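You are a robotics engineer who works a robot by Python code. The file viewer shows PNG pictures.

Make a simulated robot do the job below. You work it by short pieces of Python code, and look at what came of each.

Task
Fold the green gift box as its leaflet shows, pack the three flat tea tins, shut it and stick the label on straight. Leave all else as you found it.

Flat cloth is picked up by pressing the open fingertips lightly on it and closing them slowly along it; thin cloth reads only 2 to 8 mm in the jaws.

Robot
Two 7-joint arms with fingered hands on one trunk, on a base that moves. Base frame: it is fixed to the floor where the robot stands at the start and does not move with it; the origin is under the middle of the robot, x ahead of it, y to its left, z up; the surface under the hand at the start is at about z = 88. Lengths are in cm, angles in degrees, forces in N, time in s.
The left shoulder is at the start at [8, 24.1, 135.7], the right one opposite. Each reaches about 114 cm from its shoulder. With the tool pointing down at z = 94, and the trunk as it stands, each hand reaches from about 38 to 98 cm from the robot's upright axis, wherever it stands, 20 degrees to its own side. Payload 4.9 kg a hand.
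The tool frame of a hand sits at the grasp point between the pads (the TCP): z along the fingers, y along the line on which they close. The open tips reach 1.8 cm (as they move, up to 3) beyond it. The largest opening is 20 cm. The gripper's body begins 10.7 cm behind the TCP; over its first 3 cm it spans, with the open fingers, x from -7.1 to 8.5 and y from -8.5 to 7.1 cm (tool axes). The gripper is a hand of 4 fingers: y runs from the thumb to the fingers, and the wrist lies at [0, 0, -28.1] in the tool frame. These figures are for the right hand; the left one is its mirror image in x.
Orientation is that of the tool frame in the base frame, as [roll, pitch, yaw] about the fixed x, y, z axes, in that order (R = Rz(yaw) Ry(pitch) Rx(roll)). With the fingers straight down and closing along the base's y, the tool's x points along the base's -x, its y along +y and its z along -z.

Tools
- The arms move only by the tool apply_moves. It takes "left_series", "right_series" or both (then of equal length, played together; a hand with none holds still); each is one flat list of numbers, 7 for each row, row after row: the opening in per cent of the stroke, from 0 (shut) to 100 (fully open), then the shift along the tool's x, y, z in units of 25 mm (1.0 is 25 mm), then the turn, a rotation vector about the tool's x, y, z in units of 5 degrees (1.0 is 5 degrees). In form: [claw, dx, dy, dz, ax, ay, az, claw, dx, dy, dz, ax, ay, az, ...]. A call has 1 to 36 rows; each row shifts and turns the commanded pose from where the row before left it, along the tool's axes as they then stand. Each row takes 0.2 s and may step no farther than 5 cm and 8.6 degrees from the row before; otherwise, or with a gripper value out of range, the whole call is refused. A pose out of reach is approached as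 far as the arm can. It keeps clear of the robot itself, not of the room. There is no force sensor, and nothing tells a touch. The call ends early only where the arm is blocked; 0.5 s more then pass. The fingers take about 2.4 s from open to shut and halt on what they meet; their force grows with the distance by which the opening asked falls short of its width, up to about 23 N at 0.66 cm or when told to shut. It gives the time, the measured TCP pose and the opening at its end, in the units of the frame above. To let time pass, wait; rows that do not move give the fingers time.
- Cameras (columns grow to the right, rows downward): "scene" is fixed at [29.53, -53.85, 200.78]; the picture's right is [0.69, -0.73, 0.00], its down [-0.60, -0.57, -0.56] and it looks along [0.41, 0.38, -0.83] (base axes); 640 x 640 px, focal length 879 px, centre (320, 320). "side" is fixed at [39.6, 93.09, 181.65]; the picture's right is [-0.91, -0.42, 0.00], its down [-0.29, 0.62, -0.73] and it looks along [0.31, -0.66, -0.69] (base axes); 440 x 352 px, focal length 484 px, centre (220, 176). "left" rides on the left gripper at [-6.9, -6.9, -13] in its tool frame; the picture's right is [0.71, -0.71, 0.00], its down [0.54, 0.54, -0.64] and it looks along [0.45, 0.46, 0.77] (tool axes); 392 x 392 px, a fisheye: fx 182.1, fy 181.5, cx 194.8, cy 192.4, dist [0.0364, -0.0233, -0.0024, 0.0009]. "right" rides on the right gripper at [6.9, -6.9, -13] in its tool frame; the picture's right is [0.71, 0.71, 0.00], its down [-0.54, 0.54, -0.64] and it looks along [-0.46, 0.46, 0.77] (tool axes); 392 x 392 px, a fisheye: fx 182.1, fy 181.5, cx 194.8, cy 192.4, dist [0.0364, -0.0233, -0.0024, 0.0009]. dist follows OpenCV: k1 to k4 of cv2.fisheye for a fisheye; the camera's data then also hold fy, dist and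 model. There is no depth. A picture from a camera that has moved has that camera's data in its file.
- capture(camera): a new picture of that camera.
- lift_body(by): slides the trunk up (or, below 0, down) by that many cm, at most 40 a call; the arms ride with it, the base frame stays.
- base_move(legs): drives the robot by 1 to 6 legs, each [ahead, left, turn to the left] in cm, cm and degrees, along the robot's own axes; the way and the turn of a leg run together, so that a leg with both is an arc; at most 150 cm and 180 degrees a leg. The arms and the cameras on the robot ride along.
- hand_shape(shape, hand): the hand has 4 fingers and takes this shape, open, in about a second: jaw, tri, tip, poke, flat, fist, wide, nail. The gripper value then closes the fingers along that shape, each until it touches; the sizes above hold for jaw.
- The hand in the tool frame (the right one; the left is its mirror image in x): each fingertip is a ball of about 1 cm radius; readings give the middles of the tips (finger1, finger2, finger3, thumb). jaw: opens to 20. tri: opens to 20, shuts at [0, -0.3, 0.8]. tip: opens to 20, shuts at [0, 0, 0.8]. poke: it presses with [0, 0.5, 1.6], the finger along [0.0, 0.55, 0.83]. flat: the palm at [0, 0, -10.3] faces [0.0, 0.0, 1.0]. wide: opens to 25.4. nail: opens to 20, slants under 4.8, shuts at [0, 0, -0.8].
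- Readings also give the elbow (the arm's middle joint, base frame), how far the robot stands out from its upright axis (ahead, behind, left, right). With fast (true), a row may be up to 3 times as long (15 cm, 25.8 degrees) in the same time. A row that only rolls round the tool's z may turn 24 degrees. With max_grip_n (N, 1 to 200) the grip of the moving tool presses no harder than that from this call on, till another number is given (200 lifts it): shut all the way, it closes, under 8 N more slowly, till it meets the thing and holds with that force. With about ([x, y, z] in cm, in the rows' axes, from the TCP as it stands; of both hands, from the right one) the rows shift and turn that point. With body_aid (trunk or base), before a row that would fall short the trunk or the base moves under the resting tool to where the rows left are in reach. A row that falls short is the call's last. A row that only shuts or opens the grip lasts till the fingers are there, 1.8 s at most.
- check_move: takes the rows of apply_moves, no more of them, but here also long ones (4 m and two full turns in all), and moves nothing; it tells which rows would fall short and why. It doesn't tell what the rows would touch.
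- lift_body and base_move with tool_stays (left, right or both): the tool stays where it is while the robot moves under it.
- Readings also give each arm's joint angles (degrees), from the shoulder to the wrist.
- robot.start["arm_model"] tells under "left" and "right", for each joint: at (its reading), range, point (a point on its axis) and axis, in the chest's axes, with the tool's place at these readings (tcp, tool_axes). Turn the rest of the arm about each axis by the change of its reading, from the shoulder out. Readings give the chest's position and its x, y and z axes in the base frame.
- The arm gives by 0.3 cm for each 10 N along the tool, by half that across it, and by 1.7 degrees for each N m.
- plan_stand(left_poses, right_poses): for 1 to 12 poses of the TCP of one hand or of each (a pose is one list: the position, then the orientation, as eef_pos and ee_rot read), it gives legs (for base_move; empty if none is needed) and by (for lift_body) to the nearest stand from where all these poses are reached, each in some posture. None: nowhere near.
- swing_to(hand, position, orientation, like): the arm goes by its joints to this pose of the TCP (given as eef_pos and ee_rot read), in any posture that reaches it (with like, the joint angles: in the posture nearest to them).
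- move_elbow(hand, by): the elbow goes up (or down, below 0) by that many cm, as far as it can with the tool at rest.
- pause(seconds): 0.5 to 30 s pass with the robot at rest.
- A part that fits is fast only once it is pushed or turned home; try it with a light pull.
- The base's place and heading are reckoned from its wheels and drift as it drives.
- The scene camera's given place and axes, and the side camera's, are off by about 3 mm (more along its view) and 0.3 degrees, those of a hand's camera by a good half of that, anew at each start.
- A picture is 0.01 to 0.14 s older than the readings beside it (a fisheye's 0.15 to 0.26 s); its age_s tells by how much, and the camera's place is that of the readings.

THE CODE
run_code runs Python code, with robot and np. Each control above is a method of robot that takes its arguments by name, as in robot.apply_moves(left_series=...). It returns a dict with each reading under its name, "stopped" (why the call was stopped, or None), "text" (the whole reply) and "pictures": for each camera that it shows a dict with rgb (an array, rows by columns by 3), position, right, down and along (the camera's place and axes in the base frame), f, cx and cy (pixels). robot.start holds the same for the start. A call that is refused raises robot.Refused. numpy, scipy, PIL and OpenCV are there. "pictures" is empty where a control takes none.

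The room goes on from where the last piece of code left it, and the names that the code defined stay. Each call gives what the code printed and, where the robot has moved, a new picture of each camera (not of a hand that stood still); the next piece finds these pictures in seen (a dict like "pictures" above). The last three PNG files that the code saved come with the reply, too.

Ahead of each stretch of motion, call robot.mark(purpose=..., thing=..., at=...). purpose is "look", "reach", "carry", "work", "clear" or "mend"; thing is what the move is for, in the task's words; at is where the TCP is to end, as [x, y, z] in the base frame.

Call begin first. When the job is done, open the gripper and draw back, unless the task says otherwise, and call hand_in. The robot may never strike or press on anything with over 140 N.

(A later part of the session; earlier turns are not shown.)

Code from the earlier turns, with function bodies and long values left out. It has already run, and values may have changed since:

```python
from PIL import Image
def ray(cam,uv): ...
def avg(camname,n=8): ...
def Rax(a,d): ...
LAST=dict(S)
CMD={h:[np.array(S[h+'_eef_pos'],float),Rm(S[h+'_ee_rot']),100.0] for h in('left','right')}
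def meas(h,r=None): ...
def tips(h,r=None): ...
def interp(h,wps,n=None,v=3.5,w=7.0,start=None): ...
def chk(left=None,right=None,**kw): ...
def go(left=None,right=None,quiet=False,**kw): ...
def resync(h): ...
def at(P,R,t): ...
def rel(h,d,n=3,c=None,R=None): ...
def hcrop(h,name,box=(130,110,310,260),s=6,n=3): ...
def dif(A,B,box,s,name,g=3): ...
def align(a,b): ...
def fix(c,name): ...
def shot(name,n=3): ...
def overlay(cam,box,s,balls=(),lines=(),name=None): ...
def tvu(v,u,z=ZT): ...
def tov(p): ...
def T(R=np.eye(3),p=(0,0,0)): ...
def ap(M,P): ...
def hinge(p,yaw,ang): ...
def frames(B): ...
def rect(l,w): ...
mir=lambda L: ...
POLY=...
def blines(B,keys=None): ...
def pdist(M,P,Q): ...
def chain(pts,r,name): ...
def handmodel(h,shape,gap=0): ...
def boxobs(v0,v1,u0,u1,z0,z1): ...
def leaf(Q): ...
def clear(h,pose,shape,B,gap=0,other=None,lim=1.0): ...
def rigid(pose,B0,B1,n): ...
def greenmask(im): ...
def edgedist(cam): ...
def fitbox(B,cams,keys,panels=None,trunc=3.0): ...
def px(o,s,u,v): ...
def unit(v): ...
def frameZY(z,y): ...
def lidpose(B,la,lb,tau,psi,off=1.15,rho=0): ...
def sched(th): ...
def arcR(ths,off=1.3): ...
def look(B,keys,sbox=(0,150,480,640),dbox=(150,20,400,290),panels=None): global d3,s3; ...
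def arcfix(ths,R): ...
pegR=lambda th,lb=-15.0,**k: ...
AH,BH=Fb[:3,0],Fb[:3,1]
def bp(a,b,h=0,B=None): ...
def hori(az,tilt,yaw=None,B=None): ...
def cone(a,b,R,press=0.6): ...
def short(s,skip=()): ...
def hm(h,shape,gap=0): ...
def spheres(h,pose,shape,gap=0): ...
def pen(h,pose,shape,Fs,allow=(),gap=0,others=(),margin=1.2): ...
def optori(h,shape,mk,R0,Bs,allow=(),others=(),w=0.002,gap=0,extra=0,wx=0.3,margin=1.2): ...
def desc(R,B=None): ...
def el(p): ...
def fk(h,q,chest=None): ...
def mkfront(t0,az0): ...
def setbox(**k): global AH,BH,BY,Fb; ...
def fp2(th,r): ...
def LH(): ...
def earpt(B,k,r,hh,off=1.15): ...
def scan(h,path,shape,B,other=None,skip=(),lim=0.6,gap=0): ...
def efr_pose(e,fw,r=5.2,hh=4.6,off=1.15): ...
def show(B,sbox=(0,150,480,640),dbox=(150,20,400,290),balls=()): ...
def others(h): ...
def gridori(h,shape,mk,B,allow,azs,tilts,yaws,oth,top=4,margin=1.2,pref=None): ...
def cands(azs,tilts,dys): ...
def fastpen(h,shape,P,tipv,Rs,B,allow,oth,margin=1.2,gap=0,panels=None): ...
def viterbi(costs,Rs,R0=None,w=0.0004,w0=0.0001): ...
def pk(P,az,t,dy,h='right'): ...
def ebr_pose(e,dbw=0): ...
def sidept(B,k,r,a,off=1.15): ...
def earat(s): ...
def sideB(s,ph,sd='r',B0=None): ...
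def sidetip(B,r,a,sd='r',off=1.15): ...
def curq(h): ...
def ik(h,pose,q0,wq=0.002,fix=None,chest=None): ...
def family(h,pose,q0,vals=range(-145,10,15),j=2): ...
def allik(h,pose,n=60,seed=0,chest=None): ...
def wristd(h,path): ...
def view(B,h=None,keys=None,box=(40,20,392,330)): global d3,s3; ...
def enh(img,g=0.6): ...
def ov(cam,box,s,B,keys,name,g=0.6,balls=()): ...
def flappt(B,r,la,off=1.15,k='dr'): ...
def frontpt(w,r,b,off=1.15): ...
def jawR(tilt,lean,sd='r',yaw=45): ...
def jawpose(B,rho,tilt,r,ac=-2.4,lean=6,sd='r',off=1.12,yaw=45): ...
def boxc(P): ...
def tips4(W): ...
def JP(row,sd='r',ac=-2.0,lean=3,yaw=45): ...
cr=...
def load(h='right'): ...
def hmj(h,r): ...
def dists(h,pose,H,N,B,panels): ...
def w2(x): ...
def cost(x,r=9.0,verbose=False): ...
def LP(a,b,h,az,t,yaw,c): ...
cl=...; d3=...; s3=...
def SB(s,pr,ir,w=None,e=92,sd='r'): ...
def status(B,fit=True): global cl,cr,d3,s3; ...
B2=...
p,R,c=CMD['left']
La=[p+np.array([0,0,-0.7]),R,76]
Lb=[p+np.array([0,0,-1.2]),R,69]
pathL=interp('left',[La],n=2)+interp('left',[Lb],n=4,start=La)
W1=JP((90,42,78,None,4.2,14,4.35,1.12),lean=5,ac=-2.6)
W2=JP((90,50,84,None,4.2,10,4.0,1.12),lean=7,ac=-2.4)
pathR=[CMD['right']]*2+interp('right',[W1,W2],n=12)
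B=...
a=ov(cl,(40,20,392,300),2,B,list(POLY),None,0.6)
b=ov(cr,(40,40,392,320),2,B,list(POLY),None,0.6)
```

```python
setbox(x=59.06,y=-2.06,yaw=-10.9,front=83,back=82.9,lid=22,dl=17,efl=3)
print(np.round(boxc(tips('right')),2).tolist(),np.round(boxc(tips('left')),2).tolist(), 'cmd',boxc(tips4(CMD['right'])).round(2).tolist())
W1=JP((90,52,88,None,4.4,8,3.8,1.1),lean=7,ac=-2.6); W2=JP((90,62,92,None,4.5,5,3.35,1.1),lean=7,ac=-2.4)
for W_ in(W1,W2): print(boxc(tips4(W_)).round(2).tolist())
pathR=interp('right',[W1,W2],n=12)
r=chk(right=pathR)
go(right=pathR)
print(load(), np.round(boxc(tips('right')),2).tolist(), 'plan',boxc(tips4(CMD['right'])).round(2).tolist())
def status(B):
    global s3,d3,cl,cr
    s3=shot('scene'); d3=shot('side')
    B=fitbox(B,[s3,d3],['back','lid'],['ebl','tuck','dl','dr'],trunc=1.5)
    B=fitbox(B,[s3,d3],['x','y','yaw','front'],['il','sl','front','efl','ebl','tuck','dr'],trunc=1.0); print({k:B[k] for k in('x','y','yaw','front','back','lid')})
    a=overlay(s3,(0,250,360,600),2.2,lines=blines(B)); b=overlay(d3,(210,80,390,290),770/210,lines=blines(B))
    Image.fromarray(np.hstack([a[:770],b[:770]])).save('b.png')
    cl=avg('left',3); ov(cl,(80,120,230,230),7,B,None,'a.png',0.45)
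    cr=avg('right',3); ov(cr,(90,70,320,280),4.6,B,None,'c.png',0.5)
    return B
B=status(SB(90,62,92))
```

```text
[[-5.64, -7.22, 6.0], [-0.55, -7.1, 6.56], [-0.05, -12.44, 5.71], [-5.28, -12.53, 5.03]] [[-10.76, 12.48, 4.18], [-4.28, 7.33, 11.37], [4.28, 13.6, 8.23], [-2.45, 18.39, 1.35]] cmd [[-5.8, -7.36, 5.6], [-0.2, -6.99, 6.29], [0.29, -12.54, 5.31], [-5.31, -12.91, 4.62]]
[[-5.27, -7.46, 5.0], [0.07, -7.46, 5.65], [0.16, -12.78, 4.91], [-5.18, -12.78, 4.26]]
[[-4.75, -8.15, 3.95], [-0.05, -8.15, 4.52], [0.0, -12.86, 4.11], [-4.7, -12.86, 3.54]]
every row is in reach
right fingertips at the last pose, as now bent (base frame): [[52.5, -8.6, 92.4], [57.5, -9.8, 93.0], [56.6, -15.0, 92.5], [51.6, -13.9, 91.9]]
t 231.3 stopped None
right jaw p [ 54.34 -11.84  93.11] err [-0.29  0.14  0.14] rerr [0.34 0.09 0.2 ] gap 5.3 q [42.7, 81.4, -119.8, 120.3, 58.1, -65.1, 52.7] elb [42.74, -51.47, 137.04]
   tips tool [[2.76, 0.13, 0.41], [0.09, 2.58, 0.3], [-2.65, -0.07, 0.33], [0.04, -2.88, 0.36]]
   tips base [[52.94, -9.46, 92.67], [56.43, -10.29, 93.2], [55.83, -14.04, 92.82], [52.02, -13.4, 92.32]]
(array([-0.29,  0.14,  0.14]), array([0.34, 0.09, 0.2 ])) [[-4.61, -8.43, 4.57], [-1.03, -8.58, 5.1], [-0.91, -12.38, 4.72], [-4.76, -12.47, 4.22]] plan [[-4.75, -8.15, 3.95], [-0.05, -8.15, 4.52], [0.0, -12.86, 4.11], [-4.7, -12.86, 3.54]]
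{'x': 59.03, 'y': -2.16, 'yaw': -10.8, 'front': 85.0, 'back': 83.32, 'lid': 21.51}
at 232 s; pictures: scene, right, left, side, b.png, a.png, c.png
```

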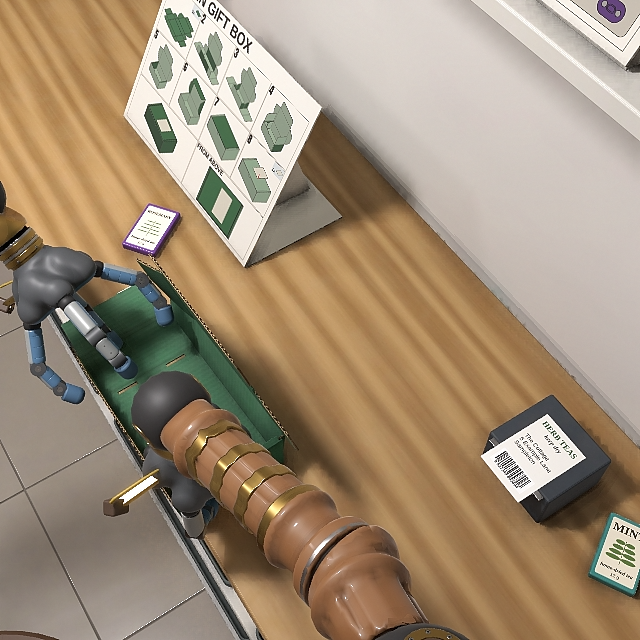

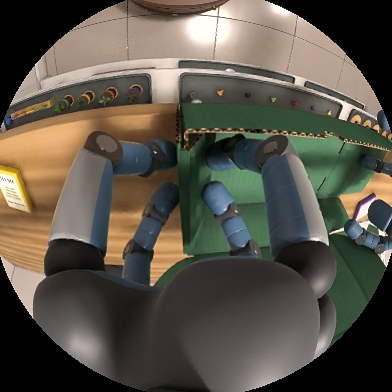

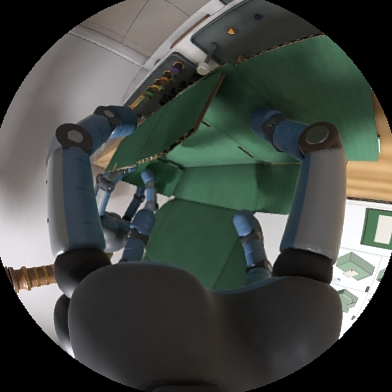

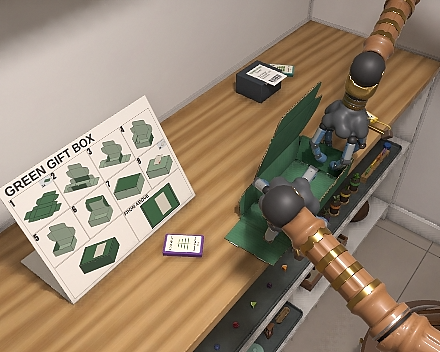

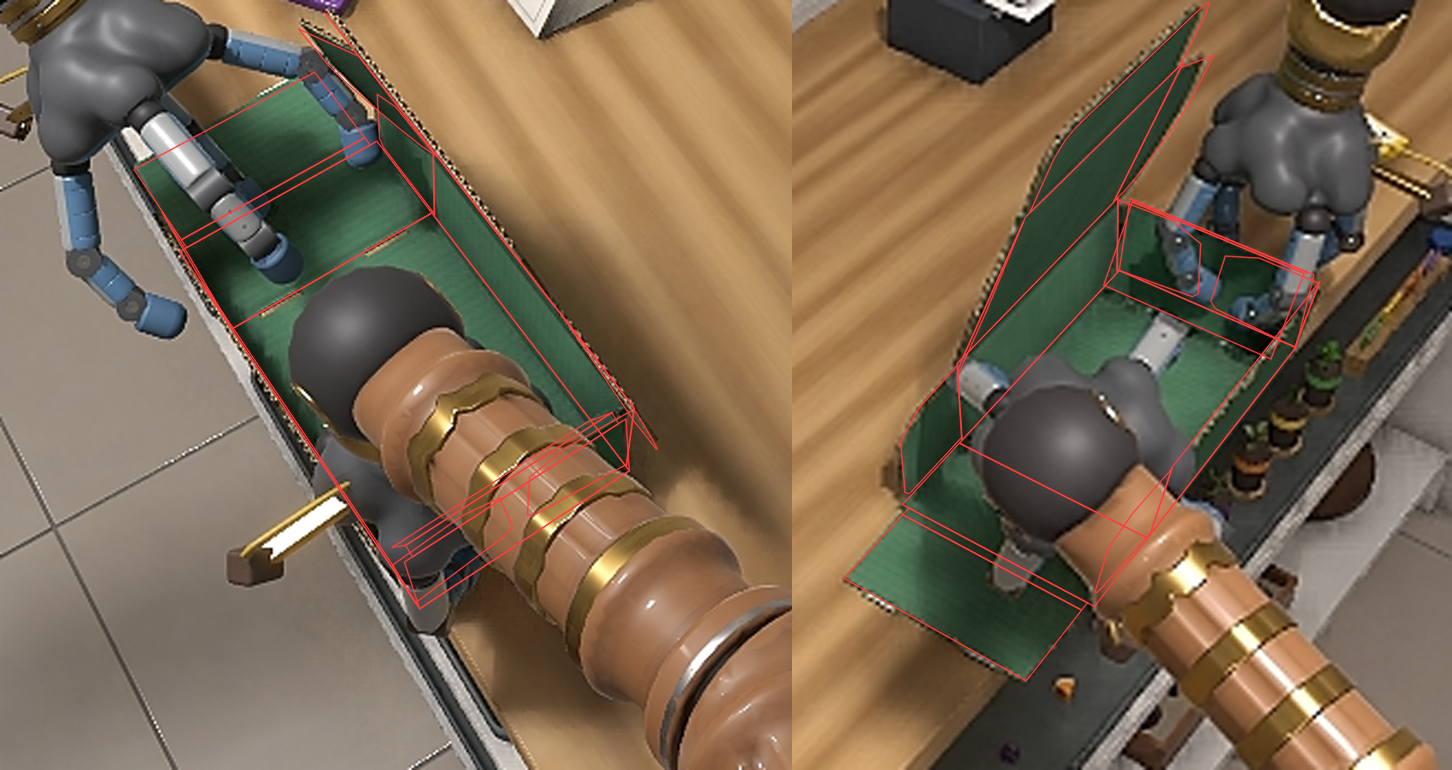

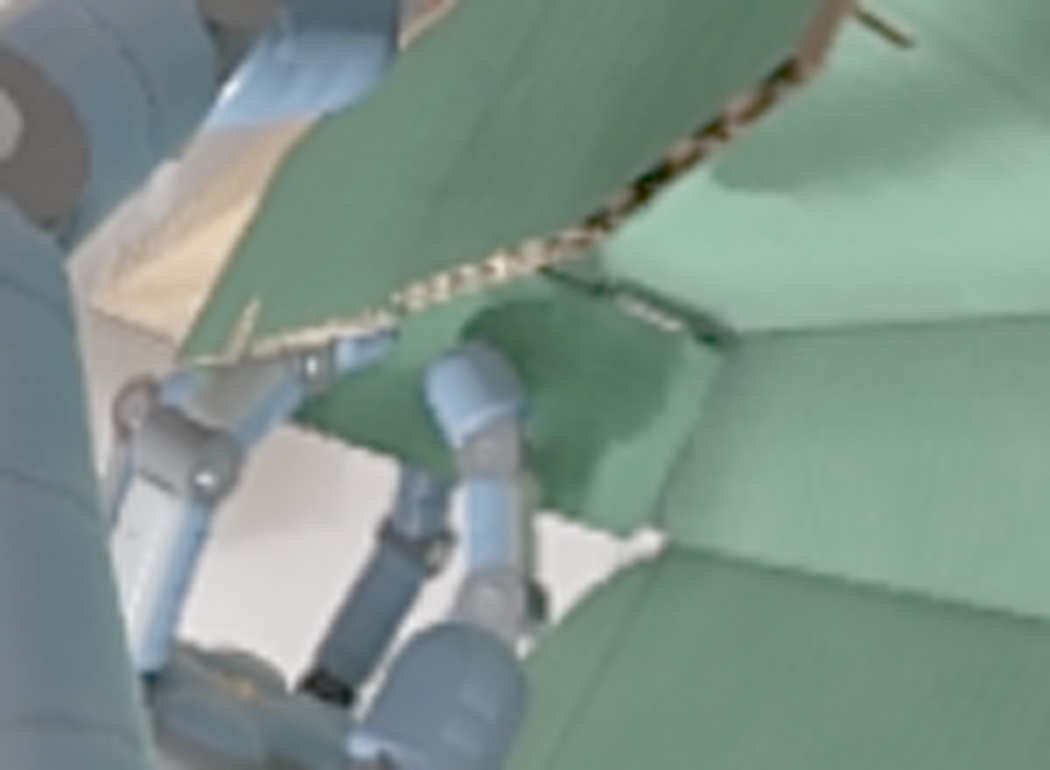

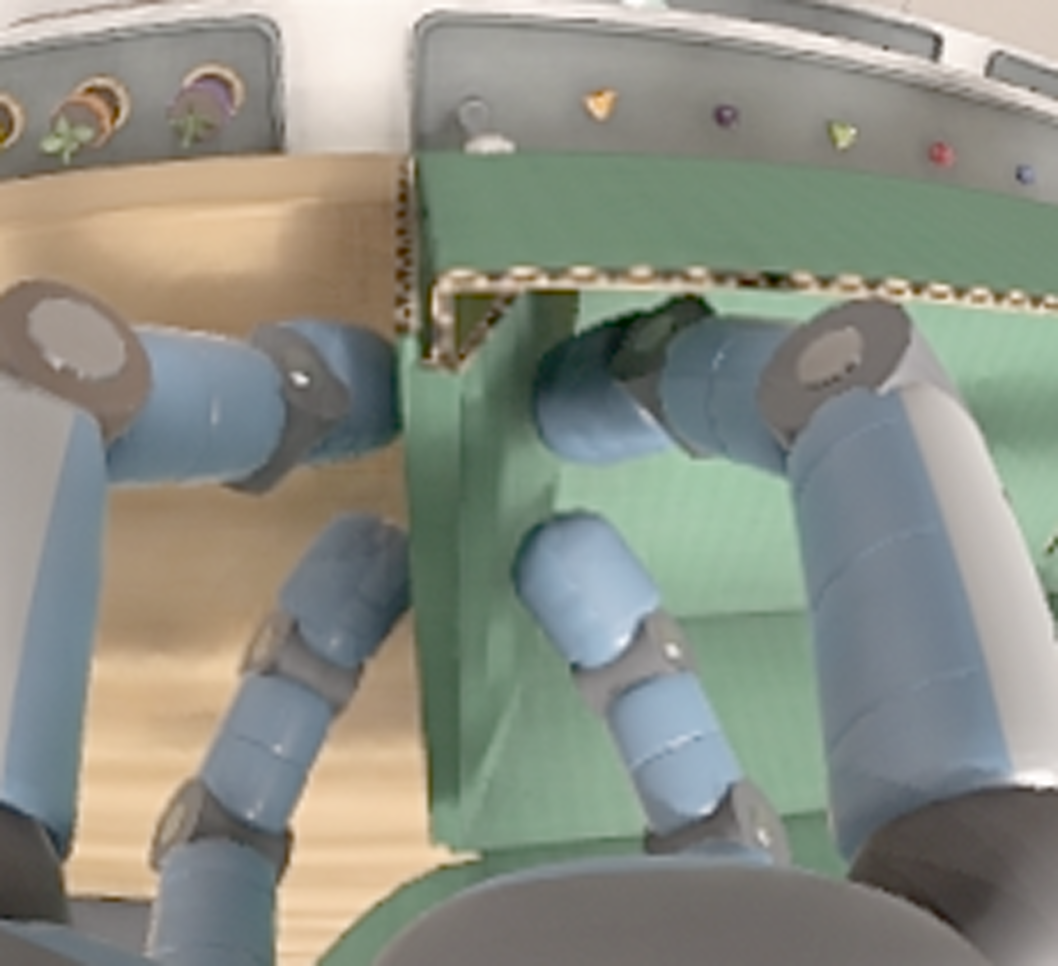

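```python
W1=JP((90,76,91,None,4.9,2,2.75,1.1),lean=7,ac=-2.0); W2=JP((90,90,90,None,4.9,0,2.15,1.1),lean=7,ac=-1.8); W2[2]=9
for W_ in(W1,W2): print(boxc(tips4(W_)).round(2).tolist(),boxc(W_[0]).round(2))
print(boxc(CMD['right'][0]).round(2))
pathR=interp('right',[W1,W2],n=12)
r=chk(right=pathR)
go(right=pathR)
print(load(), np.round(boxc(tips('right')),2).tolist(), 'plan',boxc(tips4(CMD['right'])).round(2).tolist())
B=status(SB(90,90,90))
```

```text
[[-3.93, -8.93, 2.81], [-0.07, -8.93, 3.29], [-0.05, -12.81, 3.15], [-3.91, -12.81, 2.68]] [ -2.1  -10.9    3.83]
[[-3.13, -10.21, 2.32], [-0.47, -10.21, 2.64], [-0.47, -12.89, 2.64], [-3.13, -12.89, 2.32]] [ -1.9  -11.55   3.32]
[ -2.48 -10.58   4.87]
every row is in reach
right fingertips at the last pose, as now bent (base frame): [[53.7, -10.6, 90.9], [56.8, -11.5, 91.5], [56.2, -15.2, 91.4], [52.6, -14.5, 90.9]]
t 234.2 stopped None
right jaw p [ 54.93 -12.18  92.29] err [-0.08  0.86  0.87] rerr [ 1.19 -0.08  0.77] gap 4.94 q [40.0, 81.3, -120.1, 117.9, 59.2, -68.0, 52.9] elb [43.83, -49.43, 136.72]
   tips tool [[1.98, 0.58, 0.02], [0.59, 1.81, -0.08], [-1.68, -0.56, -0.14], [0.02, -2.16, 0.16]]
   tips base [[54.28, -10.22, 92.19], [56.06, -10.66, 92.51], [55.41, -13.88, 92.49], [53.18, -13.4, 91.92]]
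(array([-0.08,  0.86,  0.87]), array([ 1.19, -0.08,  0.77])) [[-3.15, -8.92, 4.09], [-1.32, -9.01, 4.41], [-1.35, -12.3, 4.39], [-3.63, -12.24, 3.82]] plan [[-3.13, -10.21, 2.32], [-0.47, -10.21, 2.64], [-0.47, -12.89, 2.64], [-3.13, -12.89, 2.32]]
{'x': 59.06, 'y': -1.98, 'yaw': -10.75, 'front': 85.6, 'back': 84.6, 'lid': 20.15}
at 234 s; pictures: scene, right, side, b.png, a.png, c.png
```

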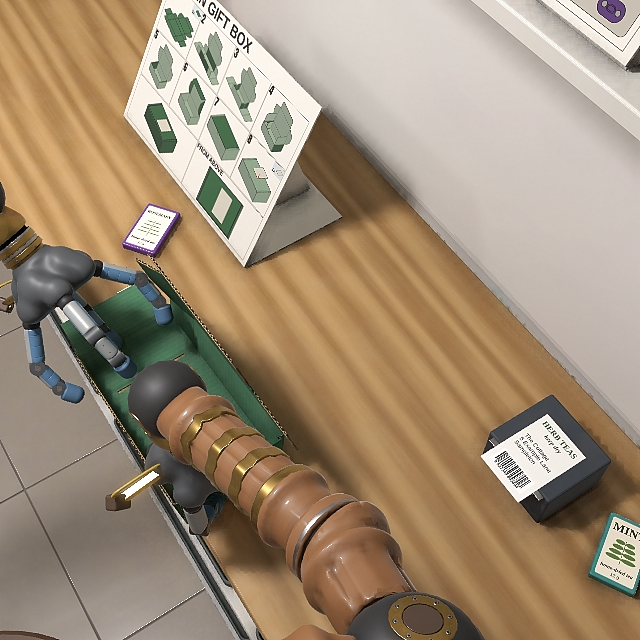

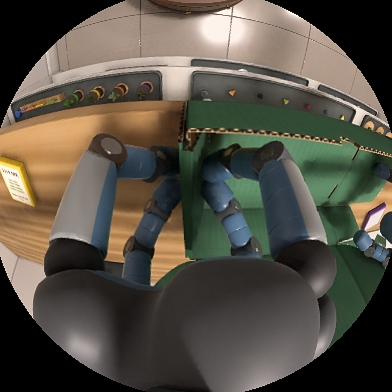

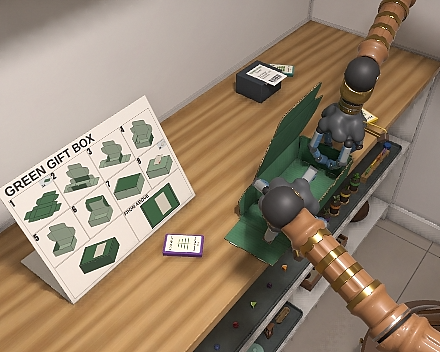

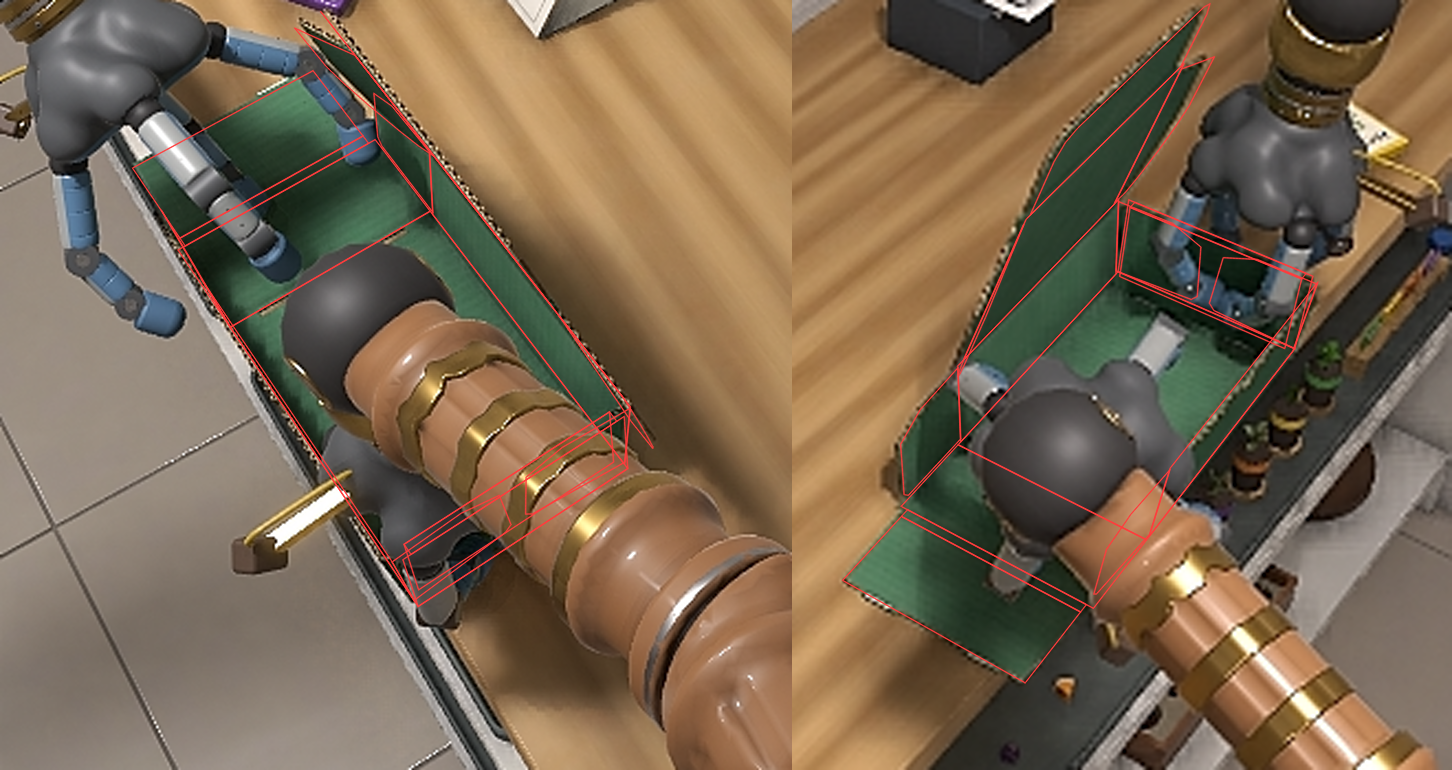

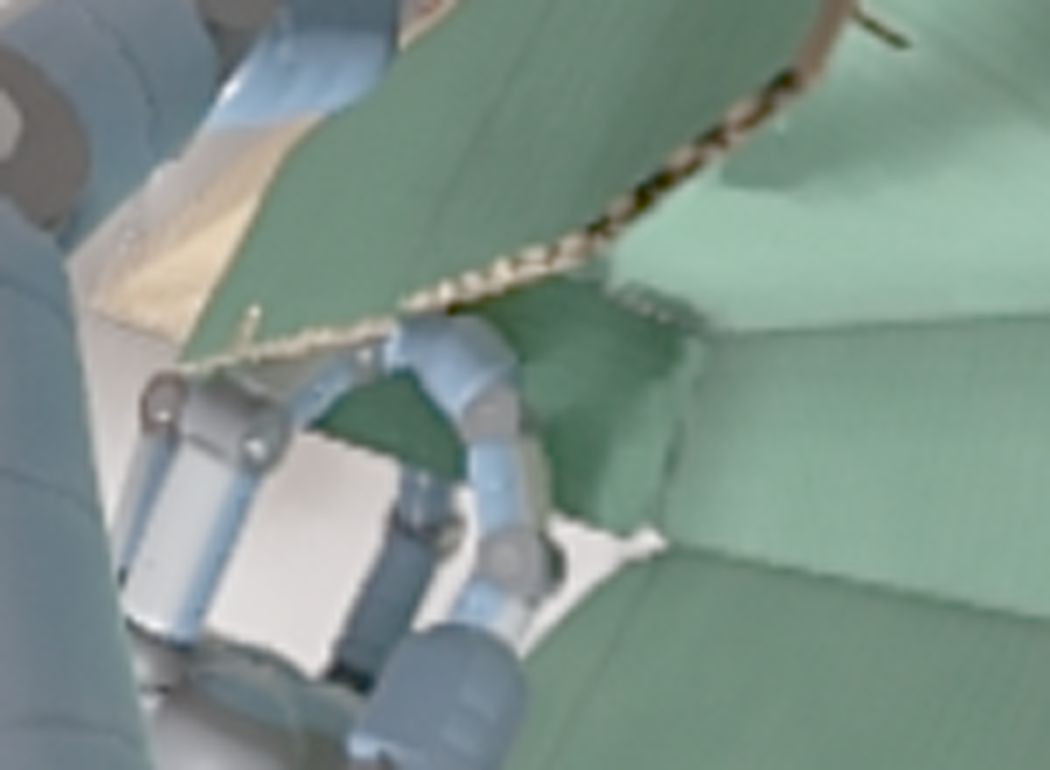

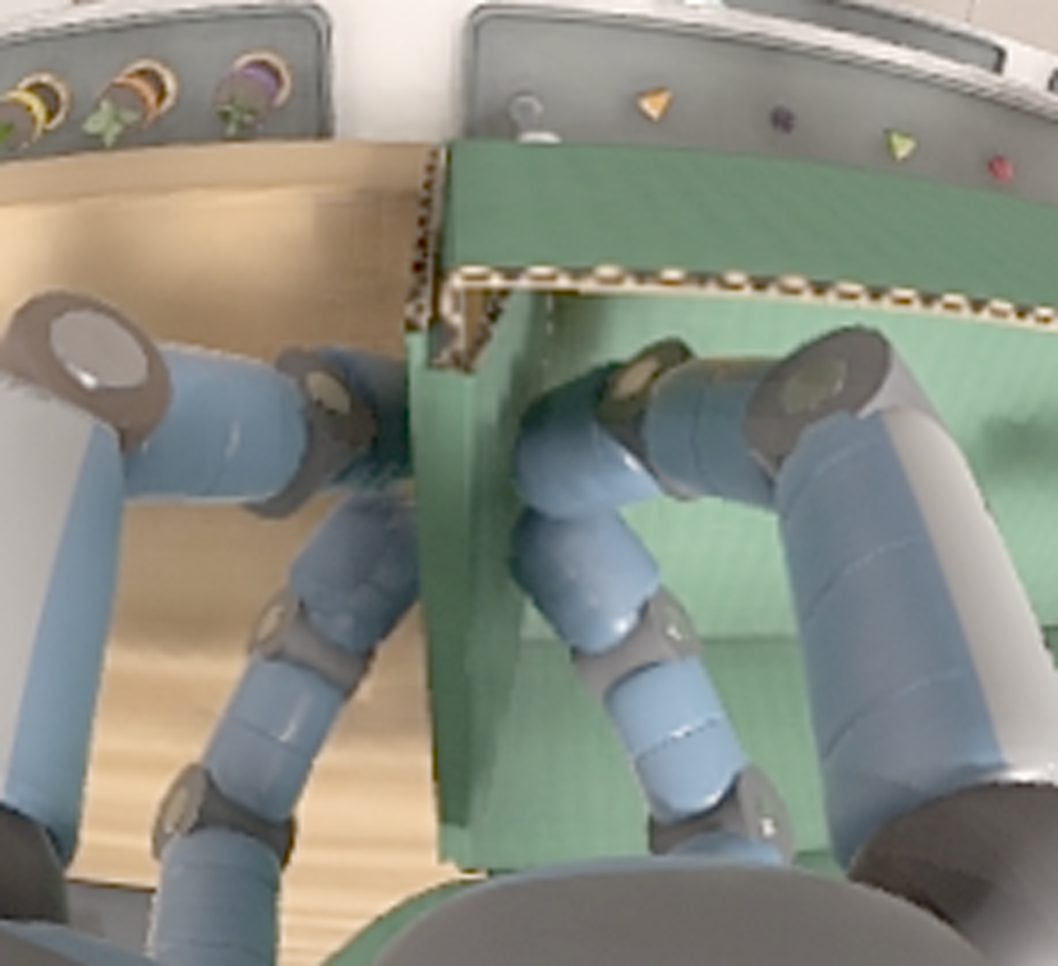

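```python
cl=avg('left',10); cr=avg('right',10); d3=shot('side',12)
a=ov(cl,(140,145,200,205),9,B,None,None,0.4); b=ov(d3,(290,140,365,190),10.8,B,None,None,0.4)
Image.fromarray(np.hstack([a[:540],b[:540]])).save('a.png')
ov(cr,(165,95,235,175),14,B,None,'c.png',0.45)
print(LAST['text'])
```

```text
time_s: 234.2
left_eef_pos: [58.16, 11.84, 95.18]
left_ee_rot: [136.3, -15.3, -6.8]
left_finger_gap: 14.07
left_shape: jaw
left_fingertips: [[-7.77, -0.01, 0.91], [-0.03, 7.75, 0.87], [7.94, 0.05, 0.77], [-0.03, -7.66, 0.84]]
left_joint angles: [77.9, 34.6, -94.2, 109.0, -107.2, 76.0, 103.1]
left_elbow: [17.12, 48.2, 108.89]
right_eef_pos: [54.93, -12.18, 92.29]
right_ee_rot: [174.3, 4.0, 124.6]
right_finger_gap: 4.94
right_shape: jaw
right_fingertips: [[1.98, 0.58, 0.02], [0.59, 1.81, -0.08], [-1.68, -0.56, -0.14], [0.02, -2.16, 0.16]]
right_joint angles: [40.0, 81.3, -120.1, 117.9, 59.2, -68.0, 52.9]
right_elbow: [43.83, -49.43, 136.72]
right joints allow a turn about the tool's z of: [180.0, -240.0]
trunk travel left (down, up): [-47.5, 36.5]
robot x, y, heading: [0.25, -0.17, -0.2]
stands out: [68.3, 30.0, 56.8, 57.9]
chest position: [0.16, 0.11, 145.63]
chest axes: [[1.0, 0.0004, -0.0016], [-0.0004, 1.0, -0.0008], [0.0016, 0.0008, 1.0]]
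at 234 s; pictures: a.png, c.png
```

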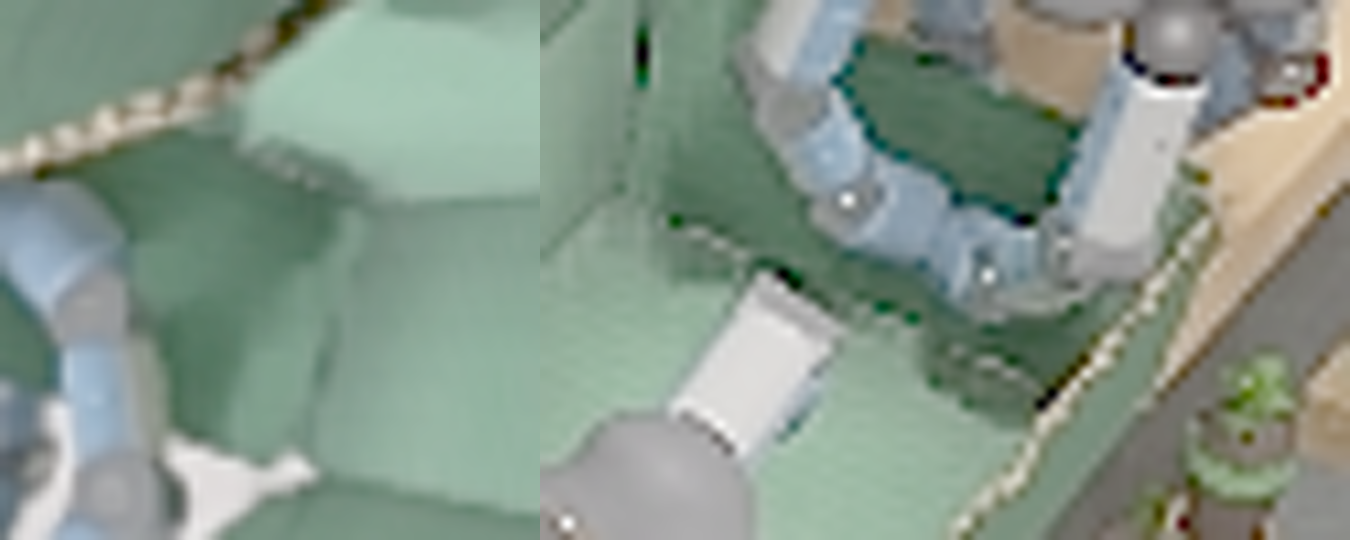

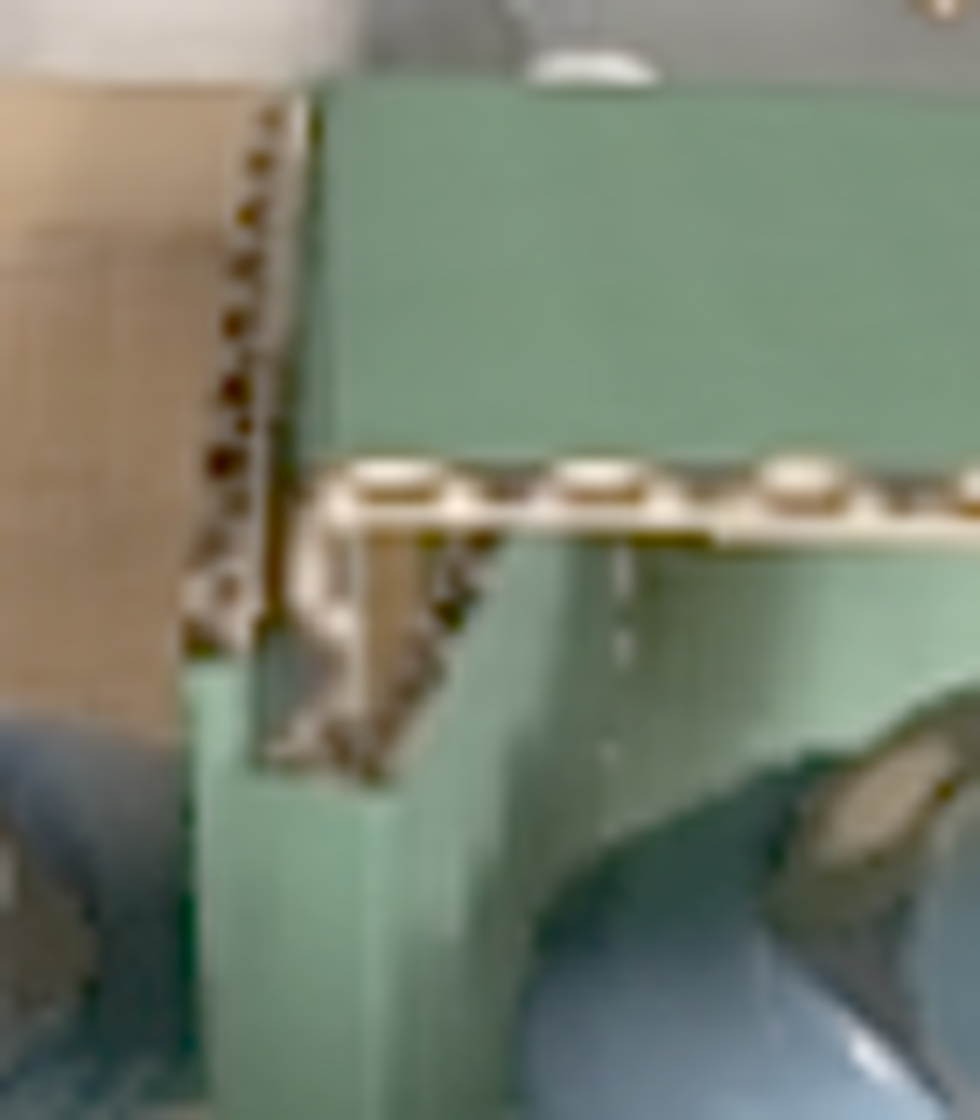

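```python
def onplane(cam,uv,P0,n):
    o,d=ray(cam,uv) if isinstance(ray(cam,uv),tuple) else (np.array(cam['position']),ray(cam,uv)); return o+d*((np.array(P0)-o)@n)/(d@n)
def P_(u,v): return (165+(u+0.5)/14-0.5,95+(v+0.5)/14-0.5)
for nm,uv,a in[('outer bottom',(272,95),-7.74),('outer top',(215,635),-7.74),('front bottom corner',(318,88),-7.84),('front top corner',(325,490),-8.4),('spine outer corner',(252,772),-7.2),('ir corner outer',(392,790),-7.2),('inner edge mid',(490,540),-7.2)]:
    print(nm,boxc(onplane(cr,P_(*uv),bp(a,0),AH)).round(2))
for uv in[(622,570),(622,645),(610,750)]: print('tab',boxc(onplane(cr,P_(*uv),bp(0,0,0.15),np.array([0,0,1.]))).round(2))
print(boxc(cr['position']).round(2))
```

```text
outer bottom [ -7.74 -11.65  -1.33]
outer top [ -7.74 -11.69   6.07]
front bottom corner [ -7.84 -11.34  -1.17]
front top corner [ -8.4  -11.21   5.98]
spine outer corner [ -7.2  -11.54   6.35]
ir corner outer [ -7.2  -10.93   6.5 ]
inner edge mid [ -7.2  -10.41   4.2 ]
tab [-4.74 -9.25  0.05]
tab [-4.12 -9.22  0.05]
tab [-3.23 -9.25  0.05]
[-13.42 -11.06  15.76]
at 234 s; pictures: none, as the robot has not moved
```

```python
def JQ(a,b,h,tilt,lean,c,sd='r',yaw=45):
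    R=jawR(tilt,lean,sd,yaw); return [bp(a,b,h)-R@np.array([0,0,.85]),R,c]
A0=JQ(-1.8,-10.6,3.3,0,7,22); A1=JQ(-1.3,-10.35,1.75,-3,6,22); A2=JQ(-1.3,-10.85,1.55,-3,6,0)
print(boxc(tips4(A1)).round(2).tolist(),clear('right',A1,'jaw',SB(90,78,90),gap=4.4,lim=0.5))
pa=interp('right',[A0],n=2); pa[0][2]=22
pb=interp('right',[A1],n=4,start=A0)
pc=interp('right',[A2],n=6,start=A1)
go(right=pa+pb); print(load(), np.round(boxc(tips('right')),2).tolist())
go(right=pc+[A2]*2); print(load(), np.round(boxc(tips('right')),2).tolist())
def closeup():
    global cl,cr,d3,s3
    cl=avg('left',6); cr=avg('right',6); d3=shot('side',8); s3=shot('scene',3)
    a=ov(cl,(130,135,210,215),7,B,None,None,0.4); b=ov(d3,(285,130,365,200),8,B,None,None,0.4)
    Image.fromarray(np.hstack([a[:560],b[:560]])).save('a.png')
    ov(cr,(155,85,255,195),10,B,None,'c.png',0.45)
closeup()
```

```text
[[-3.54, -8.09, 1.3], [0.96, -8.09, 1.77], [0.94, -12.61, 2.0], [-3.56, -12.61, 1.53]] f1_tip/base:0.2 th/efr:-0.2 th_tip/efr:-0.0 f3/ebr:-0.1 f3_tip/ebr:0.1 f3/sr:-0.7 f3_tip/sr:-0.5 th/sr:-0.7 th_tip/sr:-0.5 f1_tip/table:0.4
t 235.9 stopped None
right jaw p [ 55.42 -11.76  91.39] err [-0.33  0.16  0.8 ] rerr [0.14 0.26 0.26] gap 5.09 q [35.9, 81.3, -119.8, 114.3, 62.5, -70.9, 53.0] elb [45.56, -46.95, 136.71]
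   tips tool [[1.7, 0.38, -0.18], [0.5, 1.56, -0.24], [-1.7, -0.8, -0.22], [0.01, -2.49, 0.2]]
   tips base [[54.77, -10.13, 91.4], [56.41, -10.45, 91.63], [55.69, -13.6, 91.76], [53.38, -13.17, 91.1]]
(array([-0.33,  0.16,  0.8 ]), array([0.14, 0.26, 0.26])) [[-2.69, -8.74, 3.3], [-1.02, -8.74, 3.53], [-1.13, -11.96, 3.66], [-3.48, -11.98, 3.0]]
t 237.6 stopped None
right jaw p [ 55.3  -11.94  91.32] err [-0.35  0.47  0.93] rerr [ 0.5  -0.1   0.31] gap 5.02 q [36.4, 81.2, -120.0, 114.5, 62.0, -70.5, 52.9] elb [45.25, -47.06, 136.97]
   tips tool [[1.66, 0.54, -0.12], [0.5, 1.56, -0.24], [-1.63, -0.85, -0.22], [0.03, -2.33, 0.08]]
   tips base [[54.81, -10.26, 91.29], [56.29, -10.63, 91.57], [55.49, -13.75, 91.67], [53.37, -13.23, 91.14]]
(array([-0.35,  0.47,  0.93]), array([ 0.5 , -0.1 ,  0.31])) [[-2.62, -8.86, 3.19], [-1.1, -8.94, 3.47], [-1.3, -12.15, 3.57], [-3.48, -12.05, 3.04]]
at 238 s; pictures: scene, right, side, a.png, c.png
```

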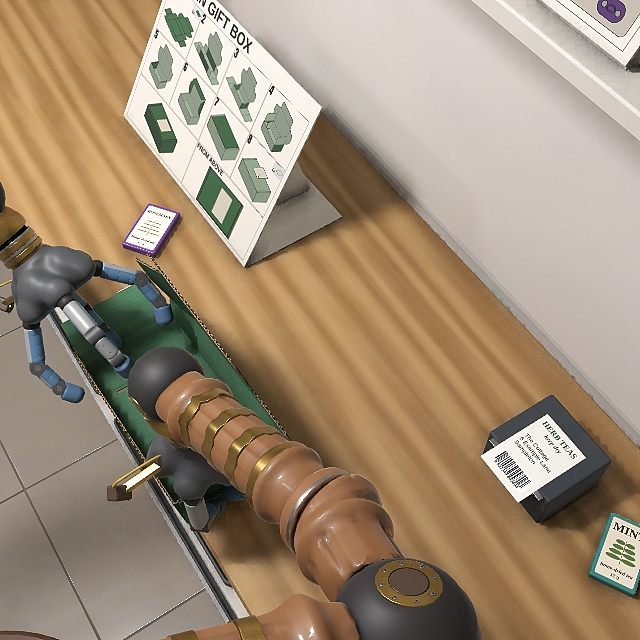

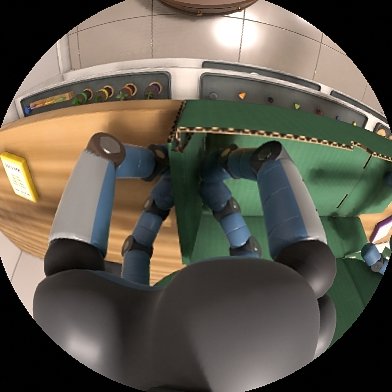

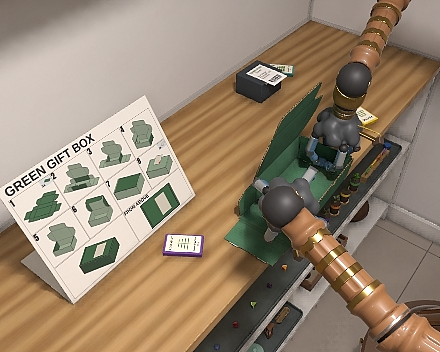

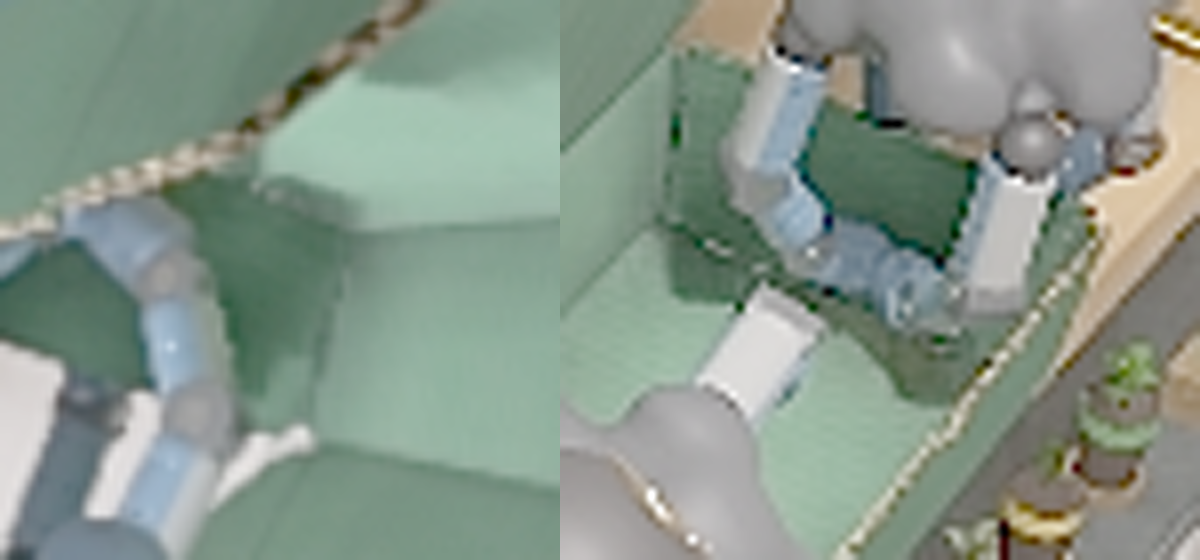

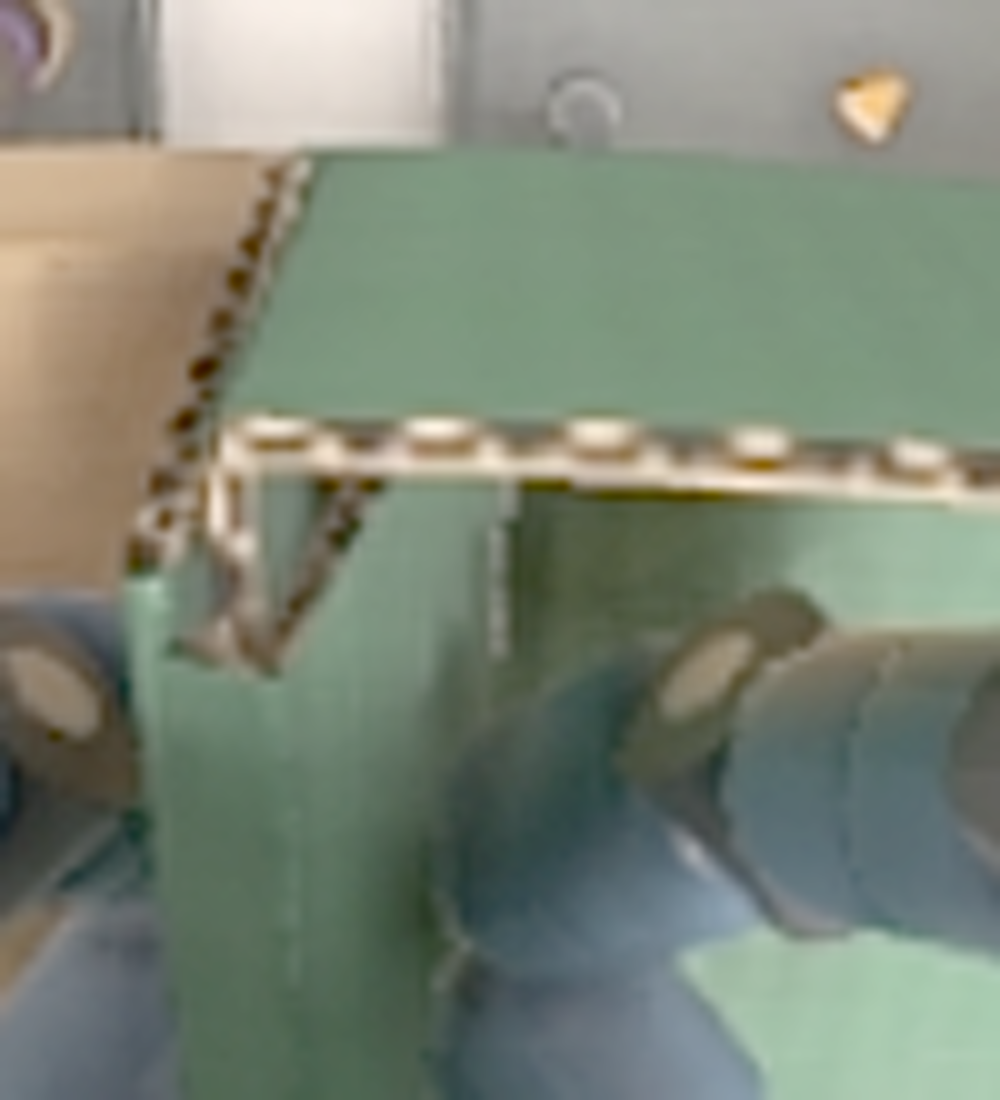

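```python
def section():
    pass
for uv in[(500,560),(497,640)]:
    print('tab',boxc(onplane(cr,(155+(uv[0]+.5)/10-.5,85+(uv[1]+.5)/10-.5),bp(0,0,0.15),np.array([0,0,1.]))).round(2))
for nm,uv in(('outer bottom',(285,155)),('outer top',(150,555))): print(nm,boxc(onplane(cr,(155+(uv[0]+.5)/10-.5,85+(uv[1]+.5)/10-.5),bp(-7.74,0),AH)).round(2))
p,R,c=CMD['right']; piv=tips('right')[2:].mean(0); pm,Rm_=meas('right')
e=pm-p; Rr=Rax(AH,9)
p2=p+np.array([e[0]*0.7,e[1]*0.7,0.85]); W=[piv+Rr@(p2-piv),Rr@R,0]
go(right=interp('right',[W],n=6)+[W]); print(load(), np.round(boxc(tips('right')),2).tolist())
closeup()
```

```text
tab [-4.28 -9.71  0.05]
tab [-3.39 -9.71  0.05]
outer bottom [ -7.74 -11.76  -1.49]
outer top [ -7.74 -11.77   6.16]
t 239.3 stopped None
right jaw p [ 55.26 -12.04  91.65] err [-0.15  0.03  0.16] rerr [-0.06  0.15  0.12] gap 4.88 q [42.7, 80.0, -120.3, 117.3, 58.8, -63.4, 51.1] elb [42.53, -51.05, 135.78]
   tips tool [[1.74, 0.57, -0.08], [0.4, 1.62, -0.14], [-1.6, -0.7, -0.24], [-0.02, -2.19, 0.07]]
   tips base [[54.76, -10.29, 91.81], [56.36, -10.83, 92.02], [55.54, -13.78, 91.78], [53.47, -13.25, 91.26]]
(array([-0.15,  0.03,  0.16]), array([-0.06,  0.15,  0.12])) [[-2.67, -8.89, 3.71], [-1.0, -9.12, 3.92], [-1.24, -12.17, 3.68], [-3.37, -12.04, 3.16]]
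at 239 s; pictures: scene, right, side, a.png, c.png
```

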